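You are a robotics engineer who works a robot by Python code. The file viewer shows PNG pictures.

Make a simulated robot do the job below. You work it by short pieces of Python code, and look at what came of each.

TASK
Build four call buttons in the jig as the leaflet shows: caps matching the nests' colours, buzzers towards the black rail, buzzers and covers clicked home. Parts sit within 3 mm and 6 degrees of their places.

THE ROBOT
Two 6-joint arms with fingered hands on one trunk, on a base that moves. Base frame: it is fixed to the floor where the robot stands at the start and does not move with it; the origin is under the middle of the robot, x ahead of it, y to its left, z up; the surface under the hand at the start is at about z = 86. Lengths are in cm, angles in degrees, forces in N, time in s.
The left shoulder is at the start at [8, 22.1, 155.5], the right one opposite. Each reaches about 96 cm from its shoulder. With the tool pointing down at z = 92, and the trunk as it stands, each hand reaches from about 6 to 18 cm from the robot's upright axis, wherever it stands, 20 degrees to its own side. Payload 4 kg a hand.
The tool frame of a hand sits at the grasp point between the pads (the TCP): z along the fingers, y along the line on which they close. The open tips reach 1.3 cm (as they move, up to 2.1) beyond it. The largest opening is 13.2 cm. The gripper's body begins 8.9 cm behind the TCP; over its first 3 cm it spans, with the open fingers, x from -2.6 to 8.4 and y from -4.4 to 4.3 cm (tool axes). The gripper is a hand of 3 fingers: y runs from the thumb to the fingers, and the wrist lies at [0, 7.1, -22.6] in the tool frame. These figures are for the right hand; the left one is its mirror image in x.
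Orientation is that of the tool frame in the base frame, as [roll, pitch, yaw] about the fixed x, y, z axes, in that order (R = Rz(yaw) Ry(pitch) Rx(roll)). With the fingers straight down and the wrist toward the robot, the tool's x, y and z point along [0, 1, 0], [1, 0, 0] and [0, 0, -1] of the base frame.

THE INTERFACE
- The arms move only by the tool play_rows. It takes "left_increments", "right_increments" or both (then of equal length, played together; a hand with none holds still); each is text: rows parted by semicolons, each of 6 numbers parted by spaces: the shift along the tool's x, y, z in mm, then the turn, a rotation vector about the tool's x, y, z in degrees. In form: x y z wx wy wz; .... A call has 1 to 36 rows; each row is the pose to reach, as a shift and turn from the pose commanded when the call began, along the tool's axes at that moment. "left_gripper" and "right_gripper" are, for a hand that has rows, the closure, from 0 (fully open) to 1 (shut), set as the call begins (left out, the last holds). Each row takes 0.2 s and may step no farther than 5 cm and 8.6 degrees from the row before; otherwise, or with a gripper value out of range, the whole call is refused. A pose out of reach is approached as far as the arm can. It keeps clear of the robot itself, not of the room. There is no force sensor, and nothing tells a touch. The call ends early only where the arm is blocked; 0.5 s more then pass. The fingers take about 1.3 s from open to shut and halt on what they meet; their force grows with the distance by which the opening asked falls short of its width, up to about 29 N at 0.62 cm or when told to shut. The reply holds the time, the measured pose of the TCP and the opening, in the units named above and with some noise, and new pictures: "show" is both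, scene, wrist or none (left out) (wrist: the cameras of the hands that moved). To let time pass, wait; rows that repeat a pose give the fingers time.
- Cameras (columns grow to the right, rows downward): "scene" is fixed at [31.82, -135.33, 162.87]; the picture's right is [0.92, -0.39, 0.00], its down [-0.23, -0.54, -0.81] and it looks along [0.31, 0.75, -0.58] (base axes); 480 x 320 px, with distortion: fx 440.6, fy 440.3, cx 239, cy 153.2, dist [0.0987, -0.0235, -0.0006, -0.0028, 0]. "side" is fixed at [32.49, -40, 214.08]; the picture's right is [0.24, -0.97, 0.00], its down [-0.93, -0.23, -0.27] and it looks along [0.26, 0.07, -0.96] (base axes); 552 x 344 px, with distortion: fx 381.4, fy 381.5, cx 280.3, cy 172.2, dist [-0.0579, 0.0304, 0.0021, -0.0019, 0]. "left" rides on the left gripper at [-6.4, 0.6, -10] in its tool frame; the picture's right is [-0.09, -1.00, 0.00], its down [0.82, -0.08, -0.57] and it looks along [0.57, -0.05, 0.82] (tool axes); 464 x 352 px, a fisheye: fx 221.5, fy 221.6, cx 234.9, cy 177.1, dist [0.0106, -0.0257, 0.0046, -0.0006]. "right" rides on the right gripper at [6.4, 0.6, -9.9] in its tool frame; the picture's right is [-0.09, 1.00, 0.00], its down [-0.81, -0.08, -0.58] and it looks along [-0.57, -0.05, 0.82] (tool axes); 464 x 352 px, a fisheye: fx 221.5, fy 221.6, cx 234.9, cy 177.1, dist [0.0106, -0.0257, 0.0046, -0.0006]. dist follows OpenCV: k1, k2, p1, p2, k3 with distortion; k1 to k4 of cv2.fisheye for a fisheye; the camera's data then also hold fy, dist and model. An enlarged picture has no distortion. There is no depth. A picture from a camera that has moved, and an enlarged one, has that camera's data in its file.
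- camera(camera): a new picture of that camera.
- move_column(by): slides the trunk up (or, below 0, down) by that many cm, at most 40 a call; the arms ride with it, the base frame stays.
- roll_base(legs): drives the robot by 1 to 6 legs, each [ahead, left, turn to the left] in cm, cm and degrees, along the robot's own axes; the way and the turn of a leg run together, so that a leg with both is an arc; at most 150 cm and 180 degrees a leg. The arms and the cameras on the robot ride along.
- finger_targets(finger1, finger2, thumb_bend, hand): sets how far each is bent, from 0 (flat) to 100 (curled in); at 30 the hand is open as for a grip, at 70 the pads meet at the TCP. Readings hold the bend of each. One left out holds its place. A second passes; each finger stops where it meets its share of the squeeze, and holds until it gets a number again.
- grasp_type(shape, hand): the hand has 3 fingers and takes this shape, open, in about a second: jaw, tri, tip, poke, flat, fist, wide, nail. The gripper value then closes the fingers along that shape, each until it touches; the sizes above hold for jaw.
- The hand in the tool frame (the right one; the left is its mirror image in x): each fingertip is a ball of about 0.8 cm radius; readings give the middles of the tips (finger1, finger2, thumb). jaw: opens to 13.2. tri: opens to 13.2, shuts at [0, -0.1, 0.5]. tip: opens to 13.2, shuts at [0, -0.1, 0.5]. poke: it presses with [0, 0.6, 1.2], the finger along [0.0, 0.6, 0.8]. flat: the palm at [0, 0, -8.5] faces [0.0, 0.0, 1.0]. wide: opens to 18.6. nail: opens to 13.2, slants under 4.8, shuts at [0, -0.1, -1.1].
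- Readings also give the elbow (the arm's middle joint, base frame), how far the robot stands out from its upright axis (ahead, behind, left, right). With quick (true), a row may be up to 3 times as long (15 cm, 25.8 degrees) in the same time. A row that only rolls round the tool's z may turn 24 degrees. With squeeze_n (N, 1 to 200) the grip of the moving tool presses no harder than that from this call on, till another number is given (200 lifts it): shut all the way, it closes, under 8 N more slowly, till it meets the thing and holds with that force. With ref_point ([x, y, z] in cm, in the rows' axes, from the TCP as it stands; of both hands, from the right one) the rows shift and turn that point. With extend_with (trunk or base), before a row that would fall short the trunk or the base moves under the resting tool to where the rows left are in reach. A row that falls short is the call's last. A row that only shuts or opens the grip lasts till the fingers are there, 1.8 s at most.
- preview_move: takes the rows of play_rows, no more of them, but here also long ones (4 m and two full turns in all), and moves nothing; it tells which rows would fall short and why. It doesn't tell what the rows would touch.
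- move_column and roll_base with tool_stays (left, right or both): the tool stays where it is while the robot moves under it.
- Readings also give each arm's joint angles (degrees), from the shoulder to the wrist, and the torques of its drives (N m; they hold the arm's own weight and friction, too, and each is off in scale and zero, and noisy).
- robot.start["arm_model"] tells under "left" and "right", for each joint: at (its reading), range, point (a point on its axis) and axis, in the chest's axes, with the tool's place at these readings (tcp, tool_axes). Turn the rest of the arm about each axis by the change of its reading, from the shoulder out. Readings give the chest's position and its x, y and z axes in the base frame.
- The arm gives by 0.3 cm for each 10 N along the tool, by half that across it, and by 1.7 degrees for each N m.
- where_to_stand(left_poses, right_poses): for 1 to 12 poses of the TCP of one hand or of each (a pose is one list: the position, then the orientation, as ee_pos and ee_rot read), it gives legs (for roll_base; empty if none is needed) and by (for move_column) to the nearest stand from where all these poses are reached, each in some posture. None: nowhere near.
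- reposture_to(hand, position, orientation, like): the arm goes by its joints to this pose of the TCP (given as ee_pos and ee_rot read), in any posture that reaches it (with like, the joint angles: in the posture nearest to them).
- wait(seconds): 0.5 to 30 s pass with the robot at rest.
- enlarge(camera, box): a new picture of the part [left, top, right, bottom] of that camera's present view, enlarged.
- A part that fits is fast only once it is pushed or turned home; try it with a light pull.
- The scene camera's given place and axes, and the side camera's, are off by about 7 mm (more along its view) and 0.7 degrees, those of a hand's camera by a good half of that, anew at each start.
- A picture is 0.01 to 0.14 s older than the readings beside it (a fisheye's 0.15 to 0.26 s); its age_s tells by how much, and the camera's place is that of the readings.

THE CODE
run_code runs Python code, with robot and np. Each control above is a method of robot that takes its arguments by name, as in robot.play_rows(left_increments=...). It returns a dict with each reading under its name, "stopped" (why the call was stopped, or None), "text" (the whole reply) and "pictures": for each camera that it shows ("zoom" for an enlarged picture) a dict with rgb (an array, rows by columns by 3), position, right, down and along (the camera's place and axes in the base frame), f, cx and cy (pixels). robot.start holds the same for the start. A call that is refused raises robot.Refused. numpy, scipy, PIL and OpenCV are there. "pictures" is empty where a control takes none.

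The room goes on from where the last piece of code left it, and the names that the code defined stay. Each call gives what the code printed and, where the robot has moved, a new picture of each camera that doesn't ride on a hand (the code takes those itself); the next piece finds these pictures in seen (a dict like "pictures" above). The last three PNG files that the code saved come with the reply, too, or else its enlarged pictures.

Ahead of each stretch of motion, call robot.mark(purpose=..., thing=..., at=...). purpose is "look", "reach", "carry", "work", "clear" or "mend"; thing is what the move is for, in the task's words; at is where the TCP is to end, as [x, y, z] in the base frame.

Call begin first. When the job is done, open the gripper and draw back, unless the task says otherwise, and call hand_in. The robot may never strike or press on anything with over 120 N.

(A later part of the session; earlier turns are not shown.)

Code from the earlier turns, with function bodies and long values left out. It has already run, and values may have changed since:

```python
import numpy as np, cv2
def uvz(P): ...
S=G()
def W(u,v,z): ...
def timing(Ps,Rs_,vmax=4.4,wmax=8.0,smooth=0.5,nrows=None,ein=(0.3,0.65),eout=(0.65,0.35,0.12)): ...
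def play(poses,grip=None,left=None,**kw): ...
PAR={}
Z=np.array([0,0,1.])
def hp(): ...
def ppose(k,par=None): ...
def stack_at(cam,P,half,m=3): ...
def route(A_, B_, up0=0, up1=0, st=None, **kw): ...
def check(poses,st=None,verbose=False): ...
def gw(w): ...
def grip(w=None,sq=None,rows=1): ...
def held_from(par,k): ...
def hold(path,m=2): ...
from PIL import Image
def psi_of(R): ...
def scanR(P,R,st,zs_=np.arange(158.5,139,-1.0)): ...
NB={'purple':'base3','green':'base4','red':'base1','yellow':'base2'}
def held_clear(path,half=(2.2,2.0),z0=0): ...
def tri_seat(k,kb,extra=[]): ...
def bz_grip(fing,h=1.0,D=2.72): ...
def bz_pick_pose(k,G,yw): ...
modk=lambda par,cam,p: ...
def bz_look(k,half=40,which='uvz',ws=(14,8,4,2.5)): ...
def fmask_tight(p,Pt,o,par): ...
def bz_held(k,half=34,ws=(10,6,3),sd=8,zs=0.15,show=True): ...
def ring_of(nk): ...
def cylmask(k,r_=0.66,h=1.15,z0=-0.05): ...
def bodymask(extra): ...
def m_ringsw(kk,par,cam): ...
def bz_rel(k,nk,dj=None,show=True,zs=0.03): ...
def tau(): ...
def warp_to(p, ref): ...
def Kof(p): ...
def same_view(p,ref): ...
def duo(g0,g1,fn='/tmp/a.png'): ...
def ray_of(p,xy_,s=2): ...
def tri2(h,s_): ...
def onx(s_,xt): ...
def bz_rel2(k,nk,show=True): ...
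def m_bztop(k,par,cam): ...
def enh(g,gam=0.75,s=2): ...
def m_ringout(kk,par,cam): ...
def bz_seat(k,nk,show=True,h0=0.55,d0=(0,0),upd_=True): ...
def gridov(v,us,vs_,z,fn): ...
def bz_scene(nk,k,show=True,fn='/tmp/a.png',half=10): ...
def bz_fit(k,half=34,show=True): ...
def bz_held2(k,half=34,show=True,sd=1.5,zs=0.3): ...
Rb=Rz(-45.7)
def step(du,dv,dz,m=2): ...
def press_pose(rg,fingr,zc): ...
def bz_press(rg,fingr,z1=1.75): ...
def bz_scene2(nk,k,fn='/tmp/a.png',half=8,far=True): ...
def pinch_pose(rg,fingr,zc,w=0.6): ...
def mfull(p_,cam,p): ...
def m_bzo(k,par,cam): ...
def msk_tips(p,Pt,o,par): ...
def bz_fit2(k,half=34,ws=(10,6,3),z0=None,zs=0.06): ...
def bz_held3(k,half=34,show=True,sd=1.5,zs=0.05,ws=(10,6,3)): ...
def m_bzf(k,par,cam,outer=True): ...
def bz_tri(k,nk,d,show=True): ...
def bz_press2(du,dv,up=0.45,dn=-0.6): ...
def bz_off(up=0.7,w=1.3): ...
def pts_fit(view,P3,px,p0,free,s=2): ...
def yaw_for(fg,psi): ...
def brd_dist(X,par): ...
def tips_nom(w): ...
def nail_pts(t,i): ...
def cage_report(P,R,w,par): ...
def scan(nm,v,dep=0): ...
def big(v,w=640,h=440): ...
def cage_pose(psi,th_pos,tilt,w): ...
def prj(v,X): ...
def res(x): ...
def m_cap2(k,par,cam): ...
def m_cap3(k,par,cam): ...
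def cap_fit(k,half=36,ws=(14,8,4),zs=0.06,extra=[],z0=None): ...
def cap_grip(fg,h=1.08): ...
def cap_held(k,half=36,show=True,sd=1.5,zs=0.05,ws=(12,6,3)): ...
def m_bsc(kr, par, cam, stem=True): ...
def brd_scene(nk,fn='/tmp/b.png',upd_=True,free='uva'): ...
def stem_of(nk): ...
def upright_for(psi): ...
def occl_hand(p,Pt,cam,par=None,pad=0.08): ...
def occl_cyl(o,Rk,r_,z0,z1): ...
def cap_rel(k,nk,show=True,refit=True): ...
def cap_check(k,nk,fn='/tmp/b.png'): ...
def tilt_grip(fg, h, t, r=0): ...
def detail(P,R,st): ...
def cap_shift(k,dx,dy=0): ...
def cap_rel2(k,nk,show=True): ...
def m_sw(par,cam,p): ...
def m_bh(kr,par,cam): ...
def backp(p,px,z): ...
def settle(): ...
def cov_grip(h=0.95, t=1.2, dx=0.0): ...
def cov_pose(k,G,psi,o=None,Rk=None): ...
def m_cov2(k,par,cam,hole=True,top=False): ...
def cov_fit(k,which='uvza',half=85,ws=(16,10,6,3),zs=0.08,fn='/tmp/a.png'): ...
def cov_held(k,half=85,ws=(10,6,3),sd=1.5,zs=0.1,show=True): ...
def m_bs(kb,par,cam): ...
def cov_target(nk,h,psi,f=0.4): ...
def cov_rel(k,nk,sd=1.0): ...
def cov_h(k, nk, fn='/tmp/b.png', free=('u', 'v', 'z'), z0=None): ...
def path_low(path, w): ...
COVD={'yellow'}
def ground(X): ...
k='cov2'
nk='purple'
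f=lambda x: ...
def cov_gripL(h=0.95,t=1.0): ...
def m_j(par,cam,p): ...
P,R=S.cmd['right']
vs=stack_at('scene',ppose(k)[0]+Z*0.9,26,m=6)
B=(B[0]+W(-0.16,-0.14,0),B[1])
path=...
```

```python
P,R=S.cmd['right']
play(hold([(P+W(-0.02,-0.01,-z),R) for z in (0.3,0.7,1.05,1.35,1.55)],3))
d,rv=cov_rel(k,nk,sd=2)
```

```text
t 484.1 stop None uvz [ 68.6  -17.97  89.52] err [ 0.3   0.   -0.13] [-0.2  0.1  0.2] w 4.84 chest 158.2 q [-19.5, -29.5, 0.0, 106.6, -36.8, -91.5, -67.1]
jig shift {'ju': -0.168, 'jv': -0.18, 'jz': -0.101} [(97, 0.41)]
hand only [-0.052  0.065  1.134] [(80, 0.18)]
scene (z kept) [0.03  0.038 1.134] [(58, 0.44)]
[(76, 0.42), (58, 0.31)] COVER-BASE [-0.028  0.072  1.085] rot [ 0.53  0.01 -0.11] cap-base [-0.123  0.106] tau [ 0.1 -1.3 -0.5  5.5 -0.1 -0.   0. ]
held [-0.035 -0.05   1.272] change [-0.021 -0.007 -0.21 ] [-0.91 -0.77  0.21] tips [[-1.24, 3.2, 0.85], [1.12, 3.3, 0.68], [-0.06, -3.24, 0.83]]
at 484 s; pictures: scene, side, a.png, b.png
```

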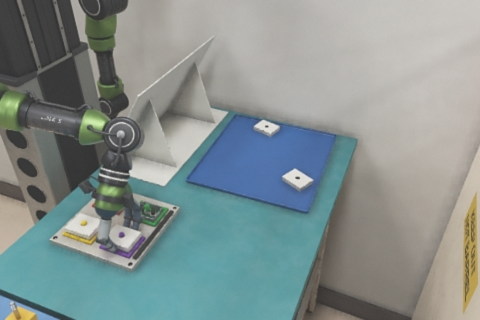

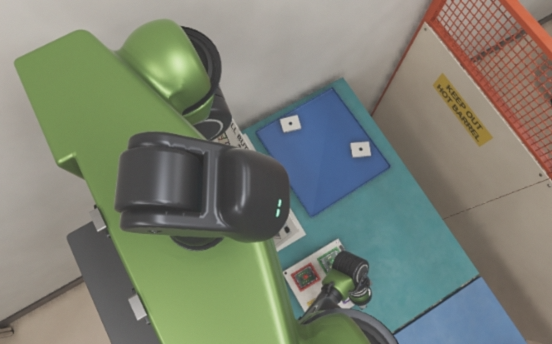

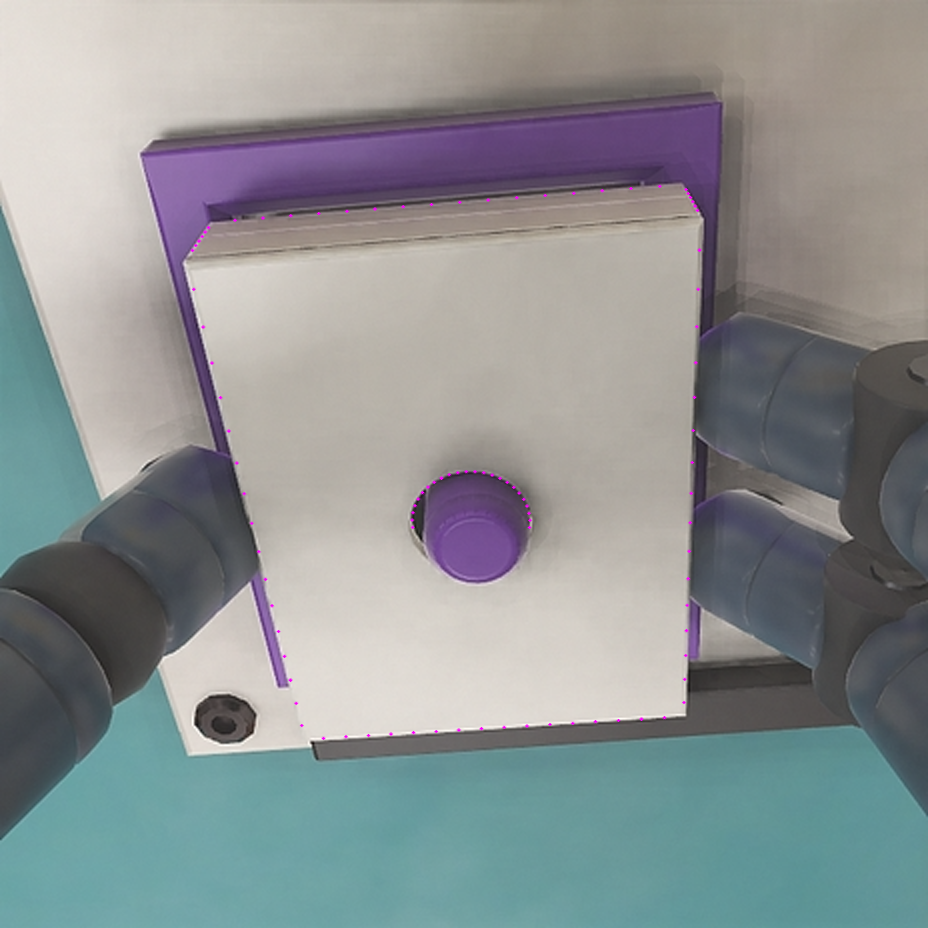

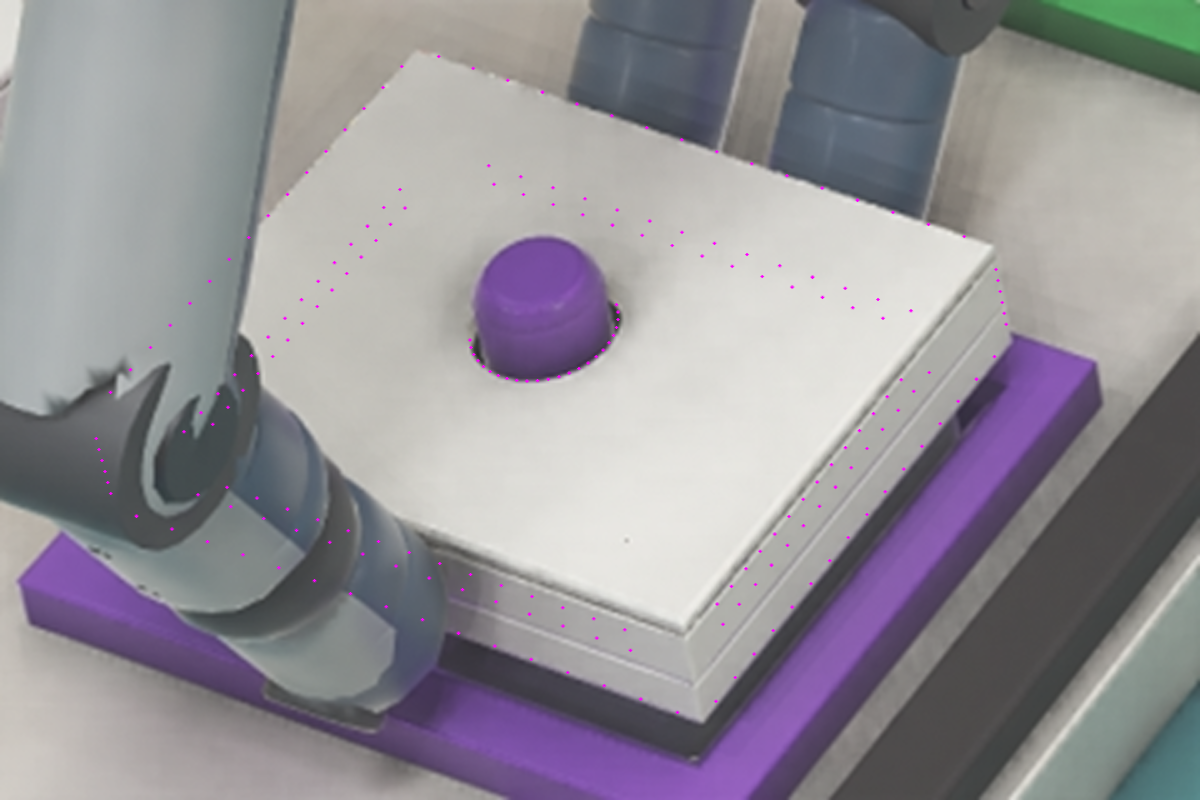

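```python
robot.mark(purpose='work',thing='cover',at=[float(x) for x in S.cmd['right'][0]-Z*0.2])
P,R=S.cmd['right']
r=play(hold([(P,R),(P-Z*0.15,R),(P-Z*0.35,R),(P-Z*0.55,R)],2),grip=gw(4.0),squeeze_n=18);print(r['right_fingertips'],tau())
d,rv=cov_rel(k,nk,sd=2)
```

```text
t 485.7 stop None uvz [ 68.64 -18.01  89.48] err [ 0.3  -0.05  0.38] [-0.3  0.3  0.2] w 4.74 chest 158.26 q [-19.5, -29.2, 0.0, 105.9, -36.9, -91.2, -66.9]
[[1.3, 2.96, 0.48], [-1.22, 2.99, 0.54], [0.01, -3.2, 0.34]] [-0.2 -1.1 -0.4  4.2  0.8  0.7  0.2]
jig shift {'ju': -0.185, 'jv': -0.146, 'jz': -0.38} [(110, 0.47)]
hand only [-0.042  0.014  1.039] [(84, 0.25)]
scene (z kept) [ 0.043 -0.019  1.039] [(58, 0.46)]
[(75, 0.46), (52, 0.41)] COVER-BASE [-0.016  0.028  0.985] rot [ 0.36 -0.13 -0.03] cap-base [-0.123  0.106] tau [-0.2 -1.1 -0.4  4.2  0.8  0.7  0.2]
held [-0.028 -0.057  1.1  ] change [ 0.007 -0.007 -0.172] [ 0.11 -0.05 -0.1 ] tips [[-1.35, 3.0, 0.63], [1.17, 3.05, 0.58], [-0.02, -3.15, 0.74]]
at 486 s; pictures: scene, side, a.png, b.png
```

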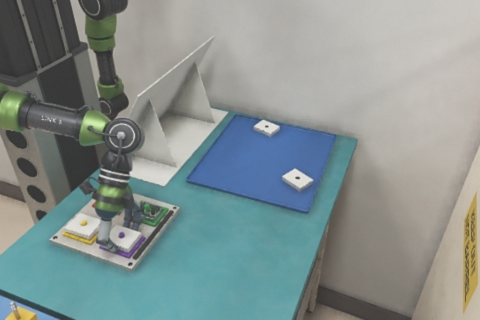

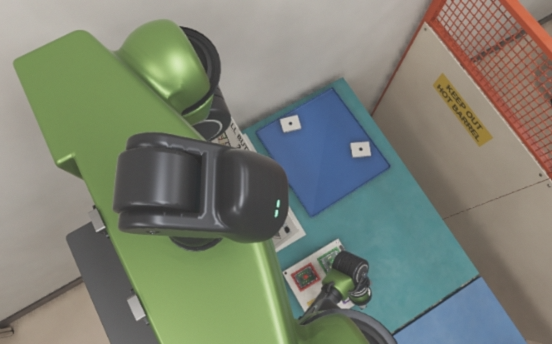

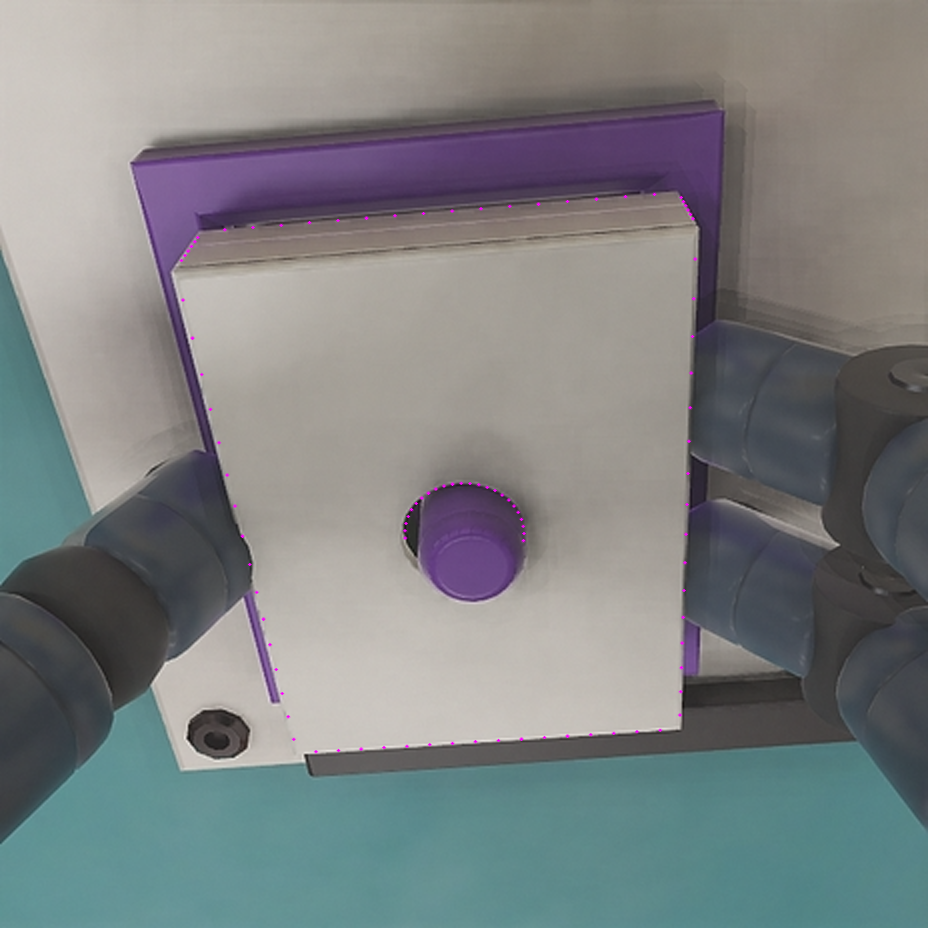

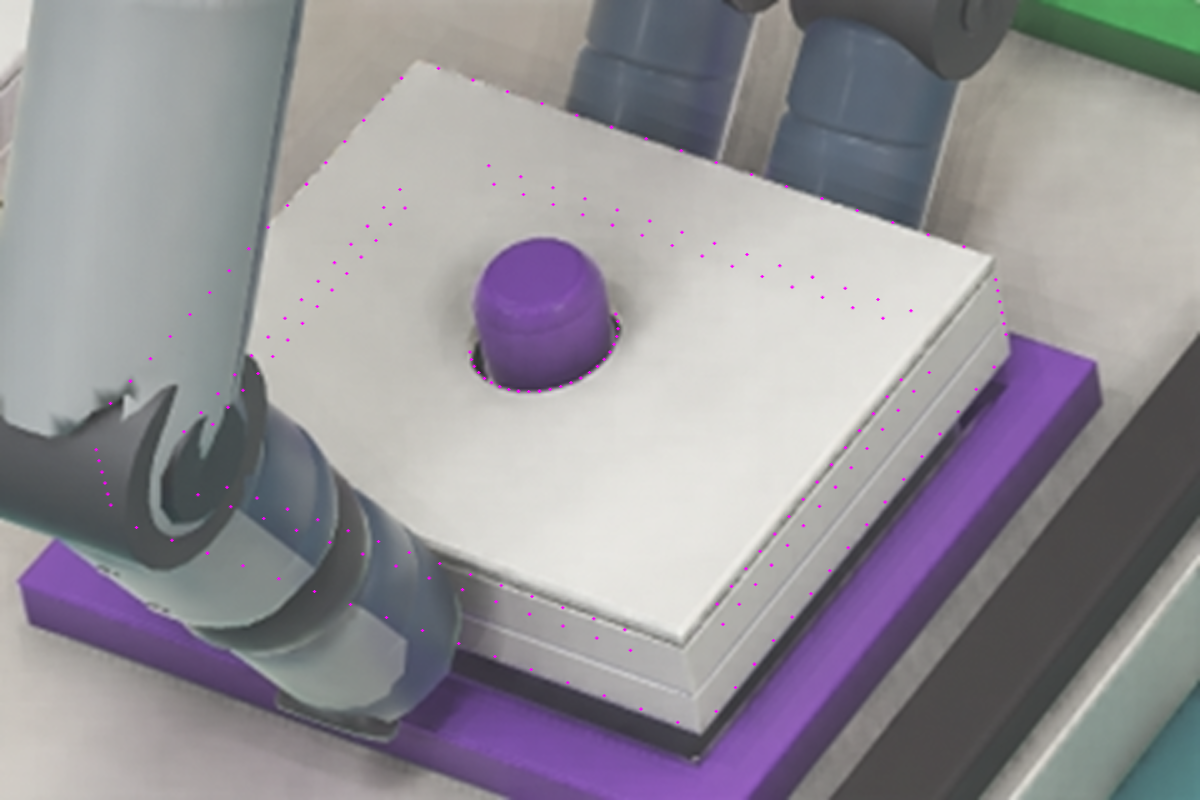

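```python
P,R=S.cmd['right']
r=play(hold([(P+Z*0.35,R),(P+Z*0.68,R)],2));print(r['right_fingertips'],tau())
d,rv=cov_rel(k,nk,sd=2)
```

```text
t 486.6 stop None uvz [ 68.58 -18.01  89.6 ] err [ 0.26 -0.01 -0.18] [-0.1  0.2  0.3] w 4.71 chest 158.15 q [-19.4, -29.5, 0.0, 106.4, -36.8, -91.4, -67.1]
[[1.27, 3.09, 0.47], [-1.22, 2.99, 0.54], [0.01, -3.2, 0.34]] [ 0.4 -1.3 -0.6  6.3 -0.3 -0.1 -0. ]
jig shift {'ju': -0.161, 'jv': -0.131, 'jz': 0.187} [(96, 0.47)]
hand only [-0.053  0.017  1.043] [(75, 0.31)]
scene (z kept) [ 0.014 -0.013  1.043] [(61, 0.45)]
[(82, 0.43), (55, 0.32)] COVER-BASE [-0.031  0.024  0.999] rot [ 0.4  -0.1   0.04] cap-base [-0.123  0.106] tau [ 0.4 -1.3 -0.6  6.3 -0.3 -0.1 -0. ]
held [-0.041 -0.049  1.2  ] change [-0.012  0.008  0.1  ] [ 0.04 -0.11  0.02] tips [[-1.33, 3.13, 0.75], [1.16, 3.04, 0.68], [-0.03, -3.16, 0.84]]
at 487 s; pictures: scene, side, a.png, b.png
```

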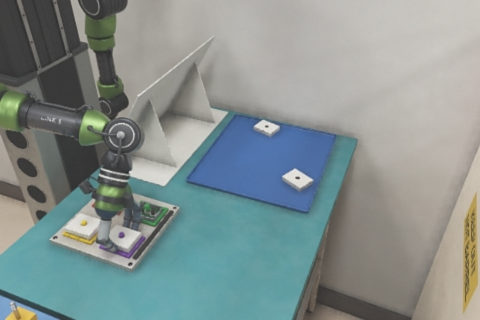

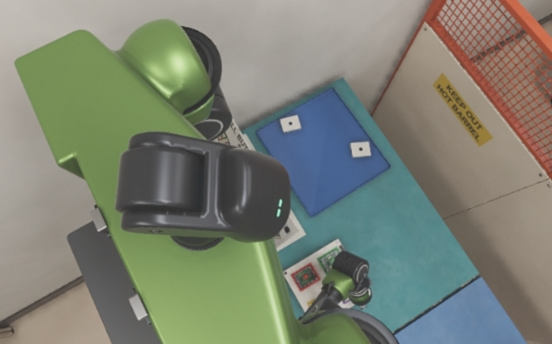

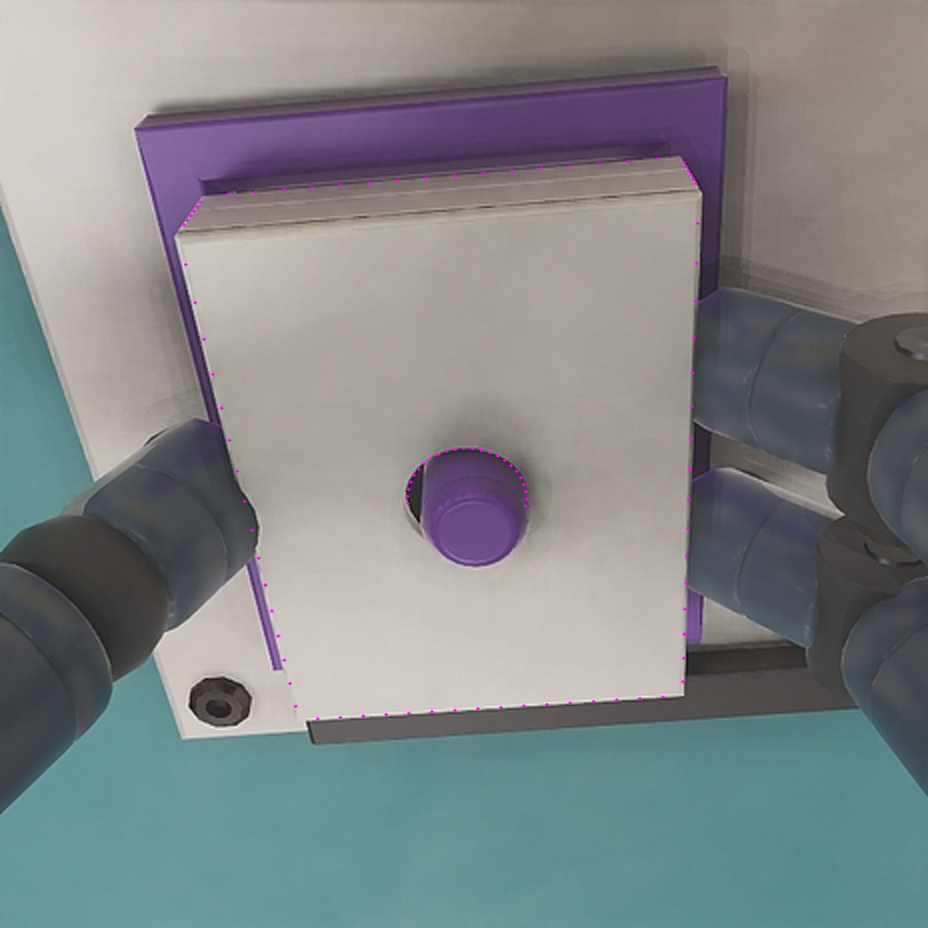

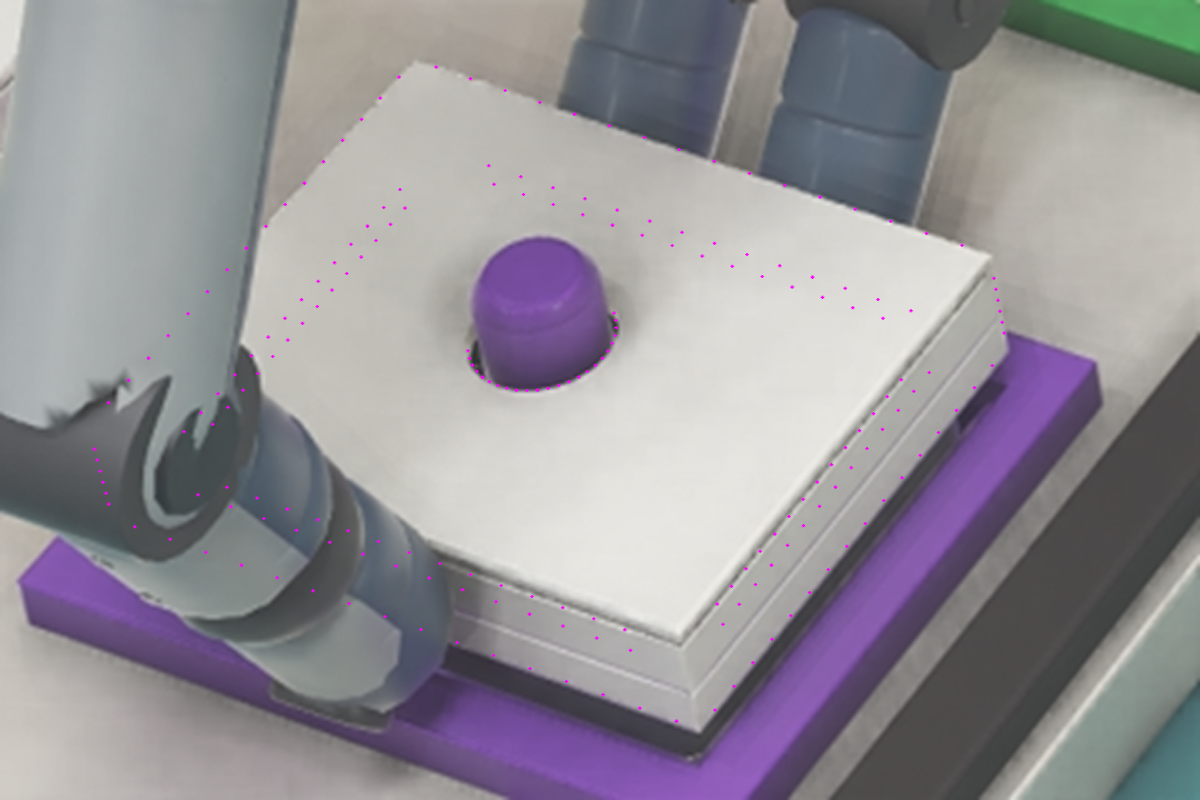

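```python
step(0,0,0.18,m=3)
d,rv=cov_rel(k,nk,sd=2)
```

```text
t 487.5 stop None uvz [ 68.59 -17.96  89.85] err [ 0.3   0.02 -0.11] [-0.1  0.2  0.3] w 4.74 chest 158.16 q [-19.4, -29.5, 0.0, 106.7, -36.8, -91.6, -67.3]
jig shift {'ju': -0.152, 'jv': -0.122, 'jz': 0.164} [(95, 0.42)]
hand only [-0.051  0.01   1.23 ] [(82, 0.21)]
scene (z kept) [ 0.039 -0.02   1.23 ] [(57, 0.48)]
[(81, 0.64), (53, 0.35)] COVER-BASE [-0.033  0.022  1.181] rot [ 0.47 -0.94  0.05] cap-base [-0.123  0.106] tau [ 0.1 -0.7 -0.5  6.7 -0.4  0.   0. ]
held [-0.043 -0.043  1.22 ] change [-0.003  0.006  0.02 ] [ 0.02 -0.66 -0.09] tips [[-1.32, 3.12, 0.78], [1.17, 3.03, 0.69], [-0.03, -3.16, 0.86]]
at 488 s; pictures: scene, side, a.png, b.png
```

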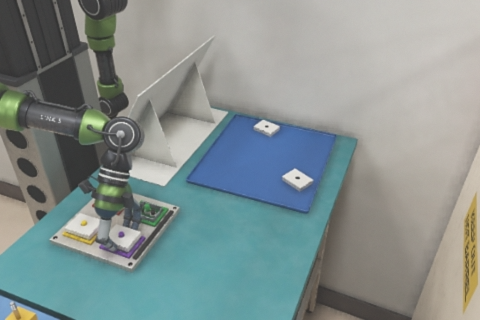

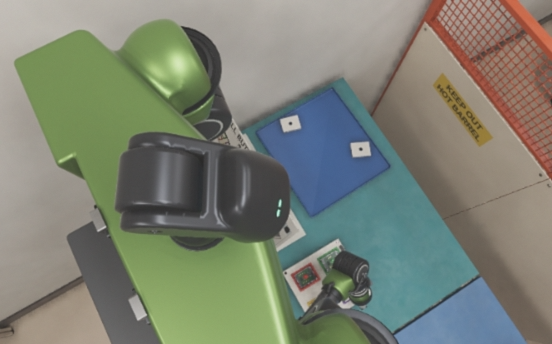

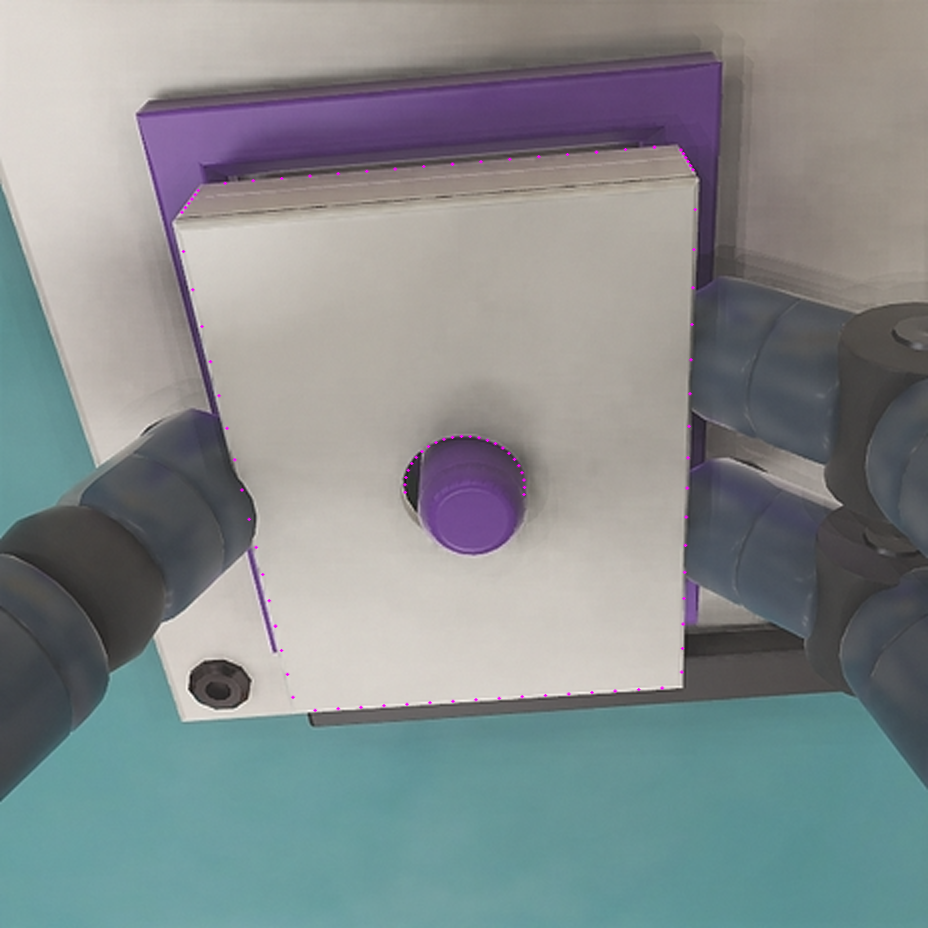

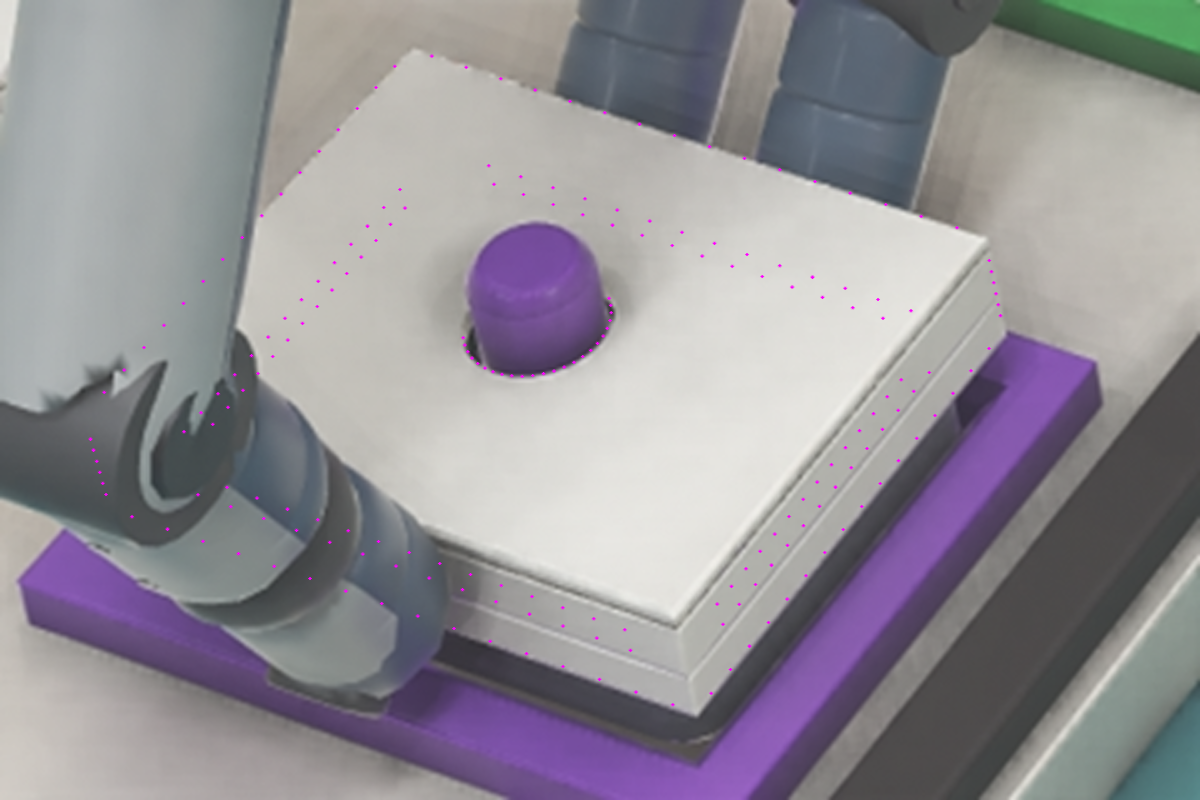

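```python
P,R=S.cmd['right']
r=play([(P-Z*0.18,R),(P-Z*0.33,R)]);print(tau())
robot.mark(purpose='clear',thing='cover',at=[float(x) for x in S.cmd['right'][0]+Z*2.5])
grip(w=6.3,rows=2)
COVD.add(nk);V1=cov_h(k,nk)
k='cov4';nk='green';G=cov_grip(0.98,1.2);Bk=cov_pose(k,G,-115);print(uvz(Bk[0]),psi_of(Bk[1]))
S.st=(*S.st[:3],S.r['chest position'][2]);print(scanR(*Bk,S.st,np.arange(158.5,150,-1.0)))
H=(Bk[0]+Z*2.0+W(-0.3,-0.3,0),Bk[1])
path=timing(*route(S.cmd['right'],H,3.2,0.8,zmin=91.2,wtilt=0.15),vmax=4.4,wmax=8.2,ein=(0.2,0.4,0.7),eout=(0.7,0.4,0.15))
Q=check(path,verbose=True);print(path_low(path,6.3));check([Bk]);print([round(psi_of(R)) for P,R in path])
```

```text
t 488.2 stop None uvz [ 68.71 -17.96  89.66] err [ 0.38 -0.07  0.03] [-0.1  0.2  0.3] w 4.74 chest 158.17 q [-19.4, -29.4, 0.0, 106.3, -36.8, -91.3, -67.1]
[ 0.3 -0.1 -0.4  6.4 -0.2  0.1  0.1]
t 489.5 stop None uvz [ 68.66 -17.96  89.55] err [ 0.35 -0.03 -0.08] [-0.2  0.1  0.3] w 6.26 chest 158.17 q [-19.4, -29.4, 0.0, 106.2, -36.8, -91.2, -67.0]
tips [[1.2, 3.89, 0.49], [-1.21, 3.9, 0.53], [-0.02, -4.19, 0.24]]
cover-base (v held) [ 0.04  -0.     1.023] [(41, 0.42)] tau [ 0.3 -1.3 -0.4  6.4 -0.6 -0.2  0. ]
[98.10404701 19.64276854 87.85990569] -115.31619871213472
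 9.9  9.9  9.9  9.0  8.3  7.7  7.1  6.5  5.9
0 [ 68.4 -18.1  90.5] [-18. -30. 109. -37. -91. -68.] c9.8 w53.4 s7.9 low88.1 tilt1
1 [ 68.6 -17.9  92.2] [-18. -31. 112. -36. -94. -69.] c9.9 w53.3 s8.0 low89.8 tilt1
2 [ 69.3 -17.   93.5] [-19. -31. 114. -34. -98. -65.] c10.2 w53.1 s8.0 low91.0 tilt4
3 [ 70.3 -15.7  94.1] [ -19.  -29.  115.  -31. -101.  -58.] c10.3 w52.6 s7.9 low91.6 tilt7
4 [ 71.4 -14.2  94.5] [ -20.  -28.  115.  -27. -104.  -50.] c10.5 w52.1 s7.9 low91.8 tilt10
5 [ 72.6 -12.7  94.7] [ -20.  -27.  115.  -23. -106.  -42.] c10.7 w51.5 s7.9 low91.8 tilt13
6 [ 73.8 -11.2  94.8] [ -21.  -25.  114.  -18. -108.  -34.] c10.9 w50.9 s8.0 low91.8 tilt16
7 [75.1 -9.7 94.9] [ -22.  -23.  113.  -14. -109.  -25.] c10.7 w50.2 s8.1 low91.7 tilt18
8 [76.3 -8.2 94.9] [ -22.  -21.  112.   -9. -110.  -16.] c10.3 w49.4 s8.2 low91.5 tilt20
9 [77.6 -6.7 94.9] [ -23.  -19.  110.   -4. -110.   -7.] c10.6 w48.0 s8.5 low91.4 tilt21
10 [78.9 -5.2 94.8] [ -24.  -16.  108.    0. -110.    2.] c11.5 w46.0 s8.9 low91.3 tilt22
11 [80.1 -3.8 94.7] [ -25.  -14.  106.    5. -110.   11.] c11.8 w44.1 s9.4 low91.2 tilt22
12 [81.3 -2.4 94.7] [ -25.  -12.  104.    9. -109.   20.] c11.7 w42.3 s10.0 low91.2 tilt22
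13 [82.5 -0.9 94.6] [ -26.   -9.  101.   13. -107.   29.] c11.5 w40.7 s10.7 low91.2 tilt21
14 [83.7  0.5 94.6] [ -27.   -7.   99.   17. -105.   38.] c11.2 w39.1 s11.5 low91.2 tilt20
15 [84.8  1.9 94.6] [ -27.   -4.   96.   20. -103.   47.] c10.5 w37.7 s12.3 low91.3 tilt19
16 [85.9  3.4 94.6] [ -28.   -1.   93.   23. -100.   55.] c9.9 w36.4 s13.3 low91.4 tilt18
17 [87.   4.8 94.6] [-29.   1.  91.  25. -97.  63.] c9.6 w35.3 s13.9 low91.6 tilt16
18 [88.1  6.3 94.7] [-29.   4.  88.  27. -94.  71.] c9.4 w34.3 s14.4 low91.7 tilt15
19 [89.2  7.8 94.7] [-30.   6.  84.  29. -90.  78.] c9.3 w33.4 s14.9 low91.8 tilt13
20 [90.3  9.3 94.6] [-31.   9.  81.  30. -86.  86.] c9.1 w32.6 s15.4 low91.9 tilt12
21 [91.5 10.8 94.5] [-31.  12.  77.  31. -81.  93.] c9.2 w31.8 s15.8 low91.9 tilt10
22 [92.6 12.3 94.4] [-32.  14.  73.  31. -76. 100.] c9.1 w30.1 s16.3 low91.8 tilt9
23 [93.7 13.8 94. ] [-32.  17.  69.  31. -71. 106.] c9.1 w28.5 s16.8 low91.5 tilt7
24 [94.9 15.2 93.6] [-33.  19.  65.  31. -65. 113.] c9.3 w27.1 s17.2 low91.1 tilt6
25 [95.9 16.6 92.9] [-33.  22.  60.  30. -58. 120.] c9.4 w25.8 s17.7 low90.5 tilt4
26 [96.9 17.9 92.1] [-34.  24.  54.  29. -51. 126.] c9.7 w24.7 s18.1 low89.6 tilt3
27 [97.4 18.7 91.2] [-35.  26.  49.  28. -46. 131.] c10.0 w24.0 s18.4 low88.7 tilt2
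28 [97.7 19.2 90.3] [-35.  28.  45.  28. -42. 133.] c10.3 w23.7 s18.7 low87.9 tilt1
29 [97.8 19.3 89.9] [-35.  28.  43.  29. -40. 134.] c10.4 w23.6 s18.8 low87.5 tilt1
30 rows; leaflet 9.1 wall 23.6 self 7.9 jmargin 4.9 J4min 43 low 87.5 tilt 22 dq 9
[0.6 2.3 2.1 1.8 2.6 2.6 3.9 3.8 3.6 3.5 3.4 3.3 3.2 5.  5.1 5.2 3.8 3.9
 4.1 4.2 4.3 4.3 4.2 4.  3.6 3.1 2.3 1.5 0.6 0.2]
1 rows; leaflet 12.0 wall 23.3 self 19.7 jmargin 29.1 J4min 31 low 85.5 tilt 1 dq 0
[90, 89, 84, 77, 69, 62, 55, 47, 39, 31, 22, 14, 5, -3, -12, -20, -28, -35, -43, -51, -59, -66, -74, -82, -90, -98, -106, -111, -114, -115]
at 490 s; pictures: scene, side, b.png
```

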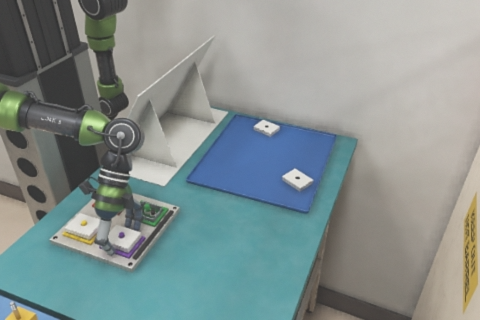

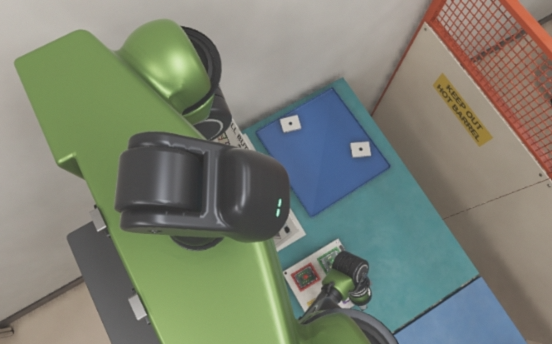

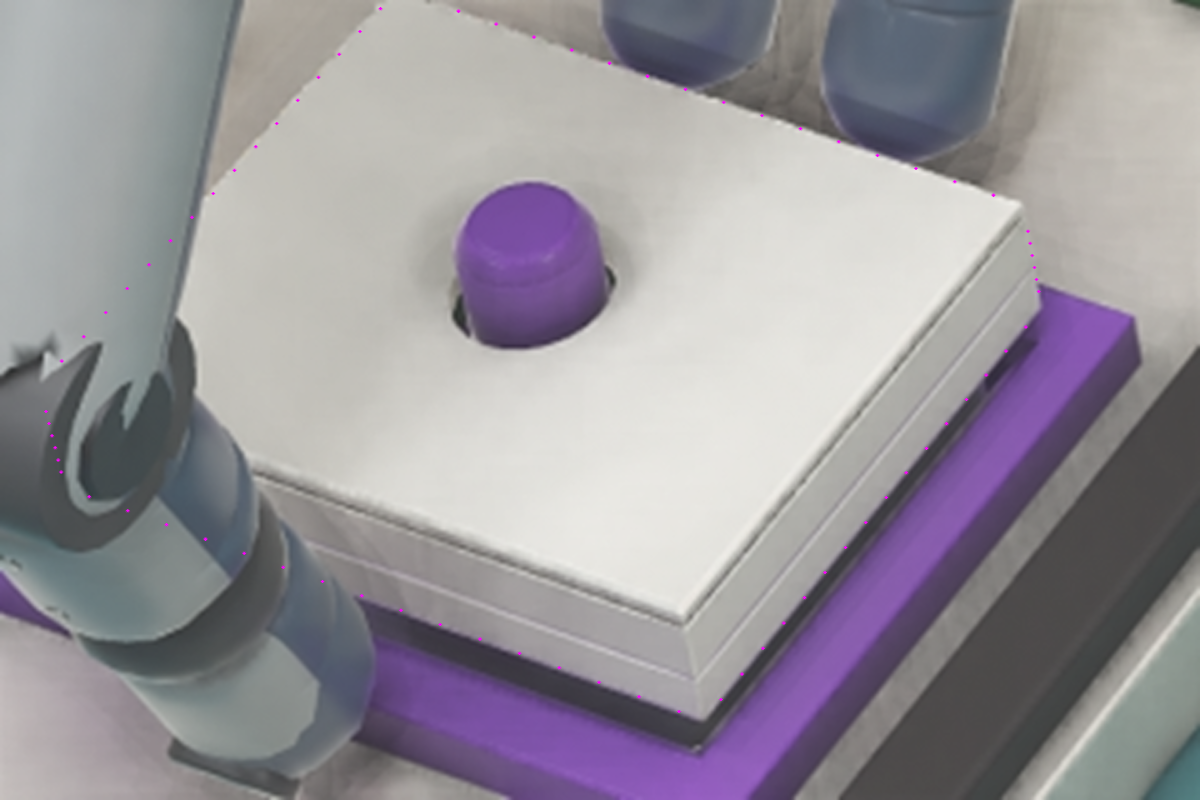

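```python
robot.mark(purpose='reach',thing='cover',at=[float(x) for x in Bk[0]])
play(hold(path,3),squeeze_n=8)
a=cov_fit(k,zs=0.2);print(S.r['right_fingertips'],tau())
```

```text
t 496.9 stop None uvz [98.21 19.32 89.73] err [ 0.27 -0.31 -0.13] [-0.2  0.3 -0.1] w 6.27 chest 158.26 q [-35.2, 29.3, 0.0, 41.4, 28.7, -39.4, 133.3]
[97.651 19.379 86.65 ] a -25.28 [(95, 0.34)] tips [[1.35, -3.87, 2.81], [-1.06, -3.88, 2.78], [0.14, 4.22, 2.87]] in tool [-0.15 -0.05  3.21] want [ 0.   -0.02  1.41]
[[1.2, 3.89, 0.49], [-1.21, 3.9, 0.53], [-0.02, -4.19, 0.24]] [ 0.6 16.5 -0.3  6.9  0.1  0.2  0.1]
at 497 s; pictures: scene, side, a.png
```

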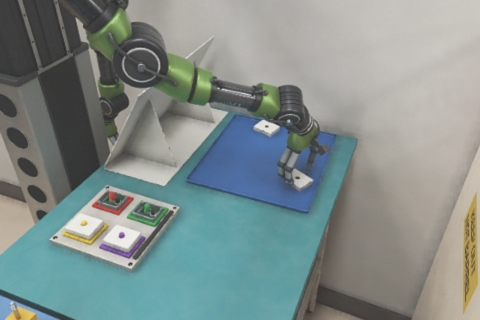

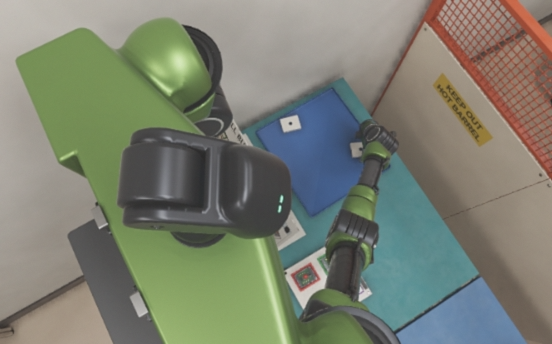

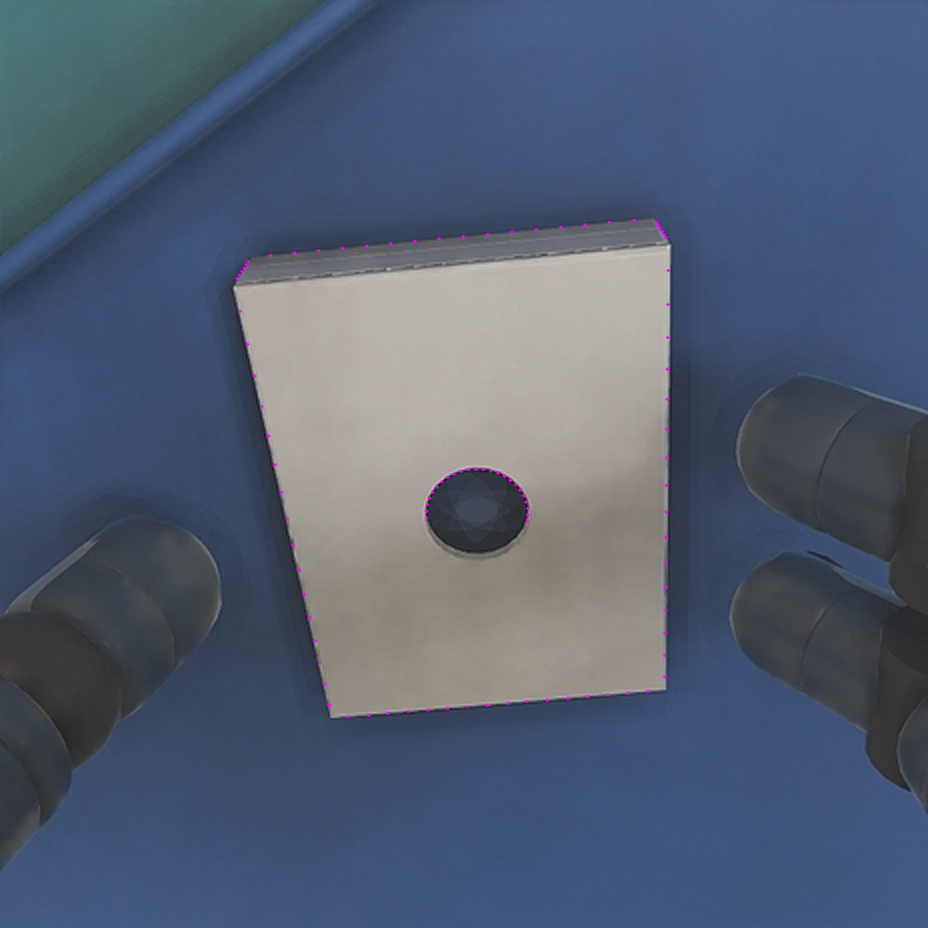

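```python
PAR[k+'_z']=86.45
Bk=cov_pose(k,G,-115)
P,R=S.cmd['right'];Pg=Bk[0]+W(0.02,0.12,-0.03);Rc=Bk[1]@hp()[1].T@R
play(hold([(np.r_[P[:2]+(Pg-P)[:2]*min(1,f*2.2),P[2]+(Pg[2]-P[2])*f],Rc) for f in (0.25,0.65,0.9,1.0)],3))
a=cov_fit(k,zs=0.2);print(S.r['right_fingertips'],tau());S.held=held_from(PAR,k)
```

```text
t 498.3 stop None uvz [97.95 19.97 87.92] err [0.52 0.13 0.09] [-0.  -0.  -0.1] w 6.17 chest 158.2 q [-35.6, 32.8, 0.0, 31.6, 33.4, -33.5, 127.9]
[97.711 19.246 86.432] a -25.25 [(93, 0.33)] tips [[1.04, -3.68, 0.97], [-1.37, -3.68, 0.93], [-0.19, 4.2, 0.94]] in tool [0.14 0.2  1.4 ] want [ 0.   -0.02  1.41]
[[1.2, 3.89, 0.49], [-1.21, 3.9, 0.53], [-0.06, -3.99, 0.4]] [ 0.4 14.8 -0.2  5.   0.1  0.1 -0. ]
at 498 s; pictures: scene, side, a.png
```

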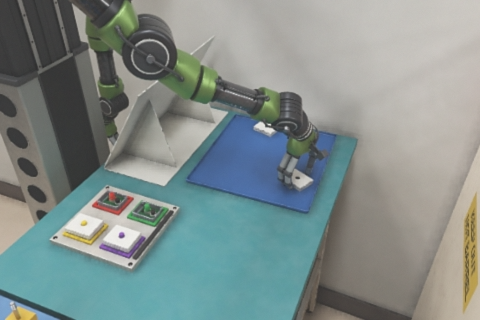

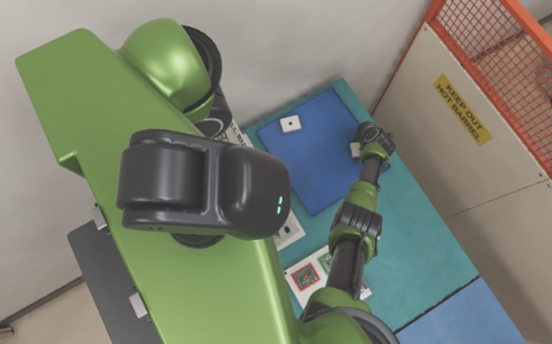

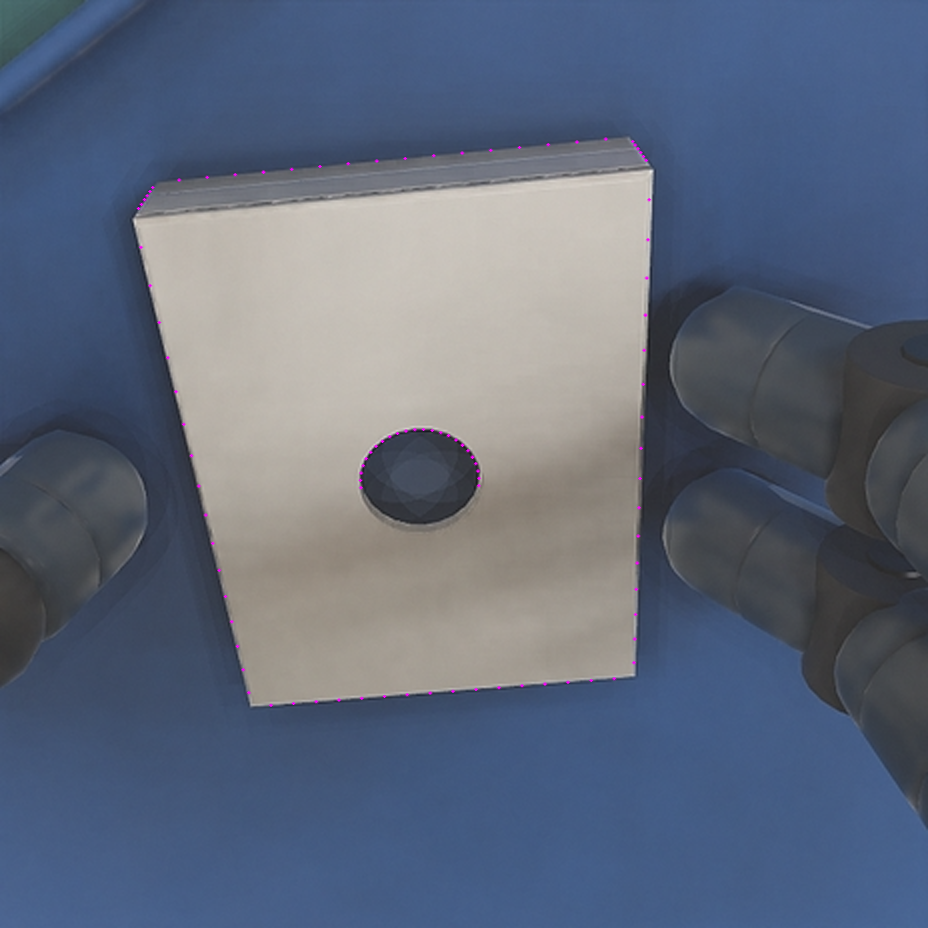

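```python
grip(w=4.2,sq=3,rows=2);S.held=(S.held[0]+np.array([0,-0.2,0]),S.held[1]);cov_held(k,ws=(24,16,10,6,3));print(tau())
B=cov_target(nk,2.4,-90);B=(B[0]+W(-0.16,-0.14,0),B[1])
path=timing(*route(S.cmd['right'],B,1.8,2.3,zmin=89.6,wtilt=0.8),vmax=4.2,wmax=7.0,ein=(0.15,0.35,0.7),eout=(0.7,0.4,0.25,0.15,0.08))
Q=check(path,verbose=True);print(held_clear(path,(3.26,2.56)))
print([ (Rb.T@(P+R@S.held[0]-ppose(NB[nk])[0])).round(2).tolist() for P,R in path[-7:]])
```

```text
t 499.5 stop None uvz [98.11 19.9  87.91] err [ 0.58 -0.04  0.08] [-0.  -0.  -0.1] w 4.88 chest 158.2 q [-35.6, 32.8, 0.0, 31.6, 33.4, -33.4, 127.8]
tips [[1.16, 3.01, 0.5], [-1.15, 3.02, 0.51], [-0.05, -3.45, 0.38]]
[(81, 0.31)] held [ 0.111 -0.243  1.435] change [-0.034 -0.242  0.034] [ 0.27 -0.05 -0.43] tips [[1.01, -3.24, 1.0], [-1.3, -3.23, 0.99], [-0.13, 3.23, 0.99]] rx,ry 0.4 -0.1
[ 0.5 14.  -0.4  4.4 -0.3 -0.2  0. ]
0 [97.6 19.4 88.4] [-35.  30.  38.  31. -37. 130.] c10.8 w23.6 s19.1 low86.0 tilt0
1 [97.2 18.9 89.7] [-35.  27.  46.  30. -41. 132.] c10.0 w24.0 s18.5 low87.3 tilt0
2 [95.9 17.3 91.6] [-34.  21.  58.  29. -49. 132.] c9.2 w25.5 s17.5 low89.2 tilt0
3 [93.3 14.4 92.6] [-32.  14.  70.  30. -55. 129.] c8.8 w28.3 s16.2 low90.1 tilt0
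4 [90.4 11.5 92.6] [-30.   7.  78.  32. -59. 126.] c8.9 w31.2 s15.0 low90.2 tilt0
5 [87.5  8.7 92.3] [-29.   1.  85.  34. -62. 122.] c9.3 w33.9 s14.0 low89.9 tilt0
6 [84.6  5.9 92.1] [-26.  -4.  91.  35. -64. 118.] c10.6 w36.7 s12.2 low89.7 tilt0
7 [81.6  3.2 92.1] [-24. -10.  96.  37. -67. 114.] c11.6 w39.4 s10.4 low89.7 tilt0
8 [78.6  0.4 92.3] [-21. -15. 101.  38. -69. 109.] c12.0 w42.2 s8.8 low89.9 tilt0
9 [75.7 -2.3 92.7] [-18. -21. 106.  39. -73. 105.] c11.8 w44.9 s7.5 low90.3 tilt0
10 [72.6 -5.  93.2] [-13. -26. 110.  39. -76.  99.] c10.9 w47.5 s6.3 low90.8 tilt0
11 [70.4 -6.8 93.3] [-10. -30. 113.  39. -77.  95.] c10.4 w49.2 s5.6 low90.9 tilt0
12 [69.2 -7.7 92.8] [ -8. -31. 113.  40. -78.  92.] c10.4 w50.1 s5.3 low90.4 tilt0
13 [68.6 -8.1 92.1] [ -7. -32. 112.  40. -77.  90.] c10.6 w50.5 s5.0 low89.7 tilt1
14 [68.4 -8.2 91.5] [ -7. -32. 111.  40. -77.  89.] c10.7 w50.7 s5.0 low89.1 tilt1
15 [68.3 -8.3 91.2] [ -7. -32. 111.  40. -76.  89.] c10.8 w50.7 s4.9 low88.8 tilt1
16 rows; leaflet 8.8 wall 23.6 self 4.9 jmargin 34.0 J4min 38 low 86.0 tilt 1 dq 12
[-1.1  0.2  2.1  3.   3.   2.7  2.6  2.6  4.3  2.9  1.3  1.4  0.9  0.1
 -0.4 -0.7]
[[7.19, 5.81, 3.92], [4.14, 3.16, 4.39], [1.92, 1.38, 4.49], [0.69, 0.45, 4.02], [0.16, 0.07, 3.26], [-0.05, -0.08, 2.7], [-0.15, -0.15, 2.4]]
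at 500 s; pictures: scene, side, a.png
```

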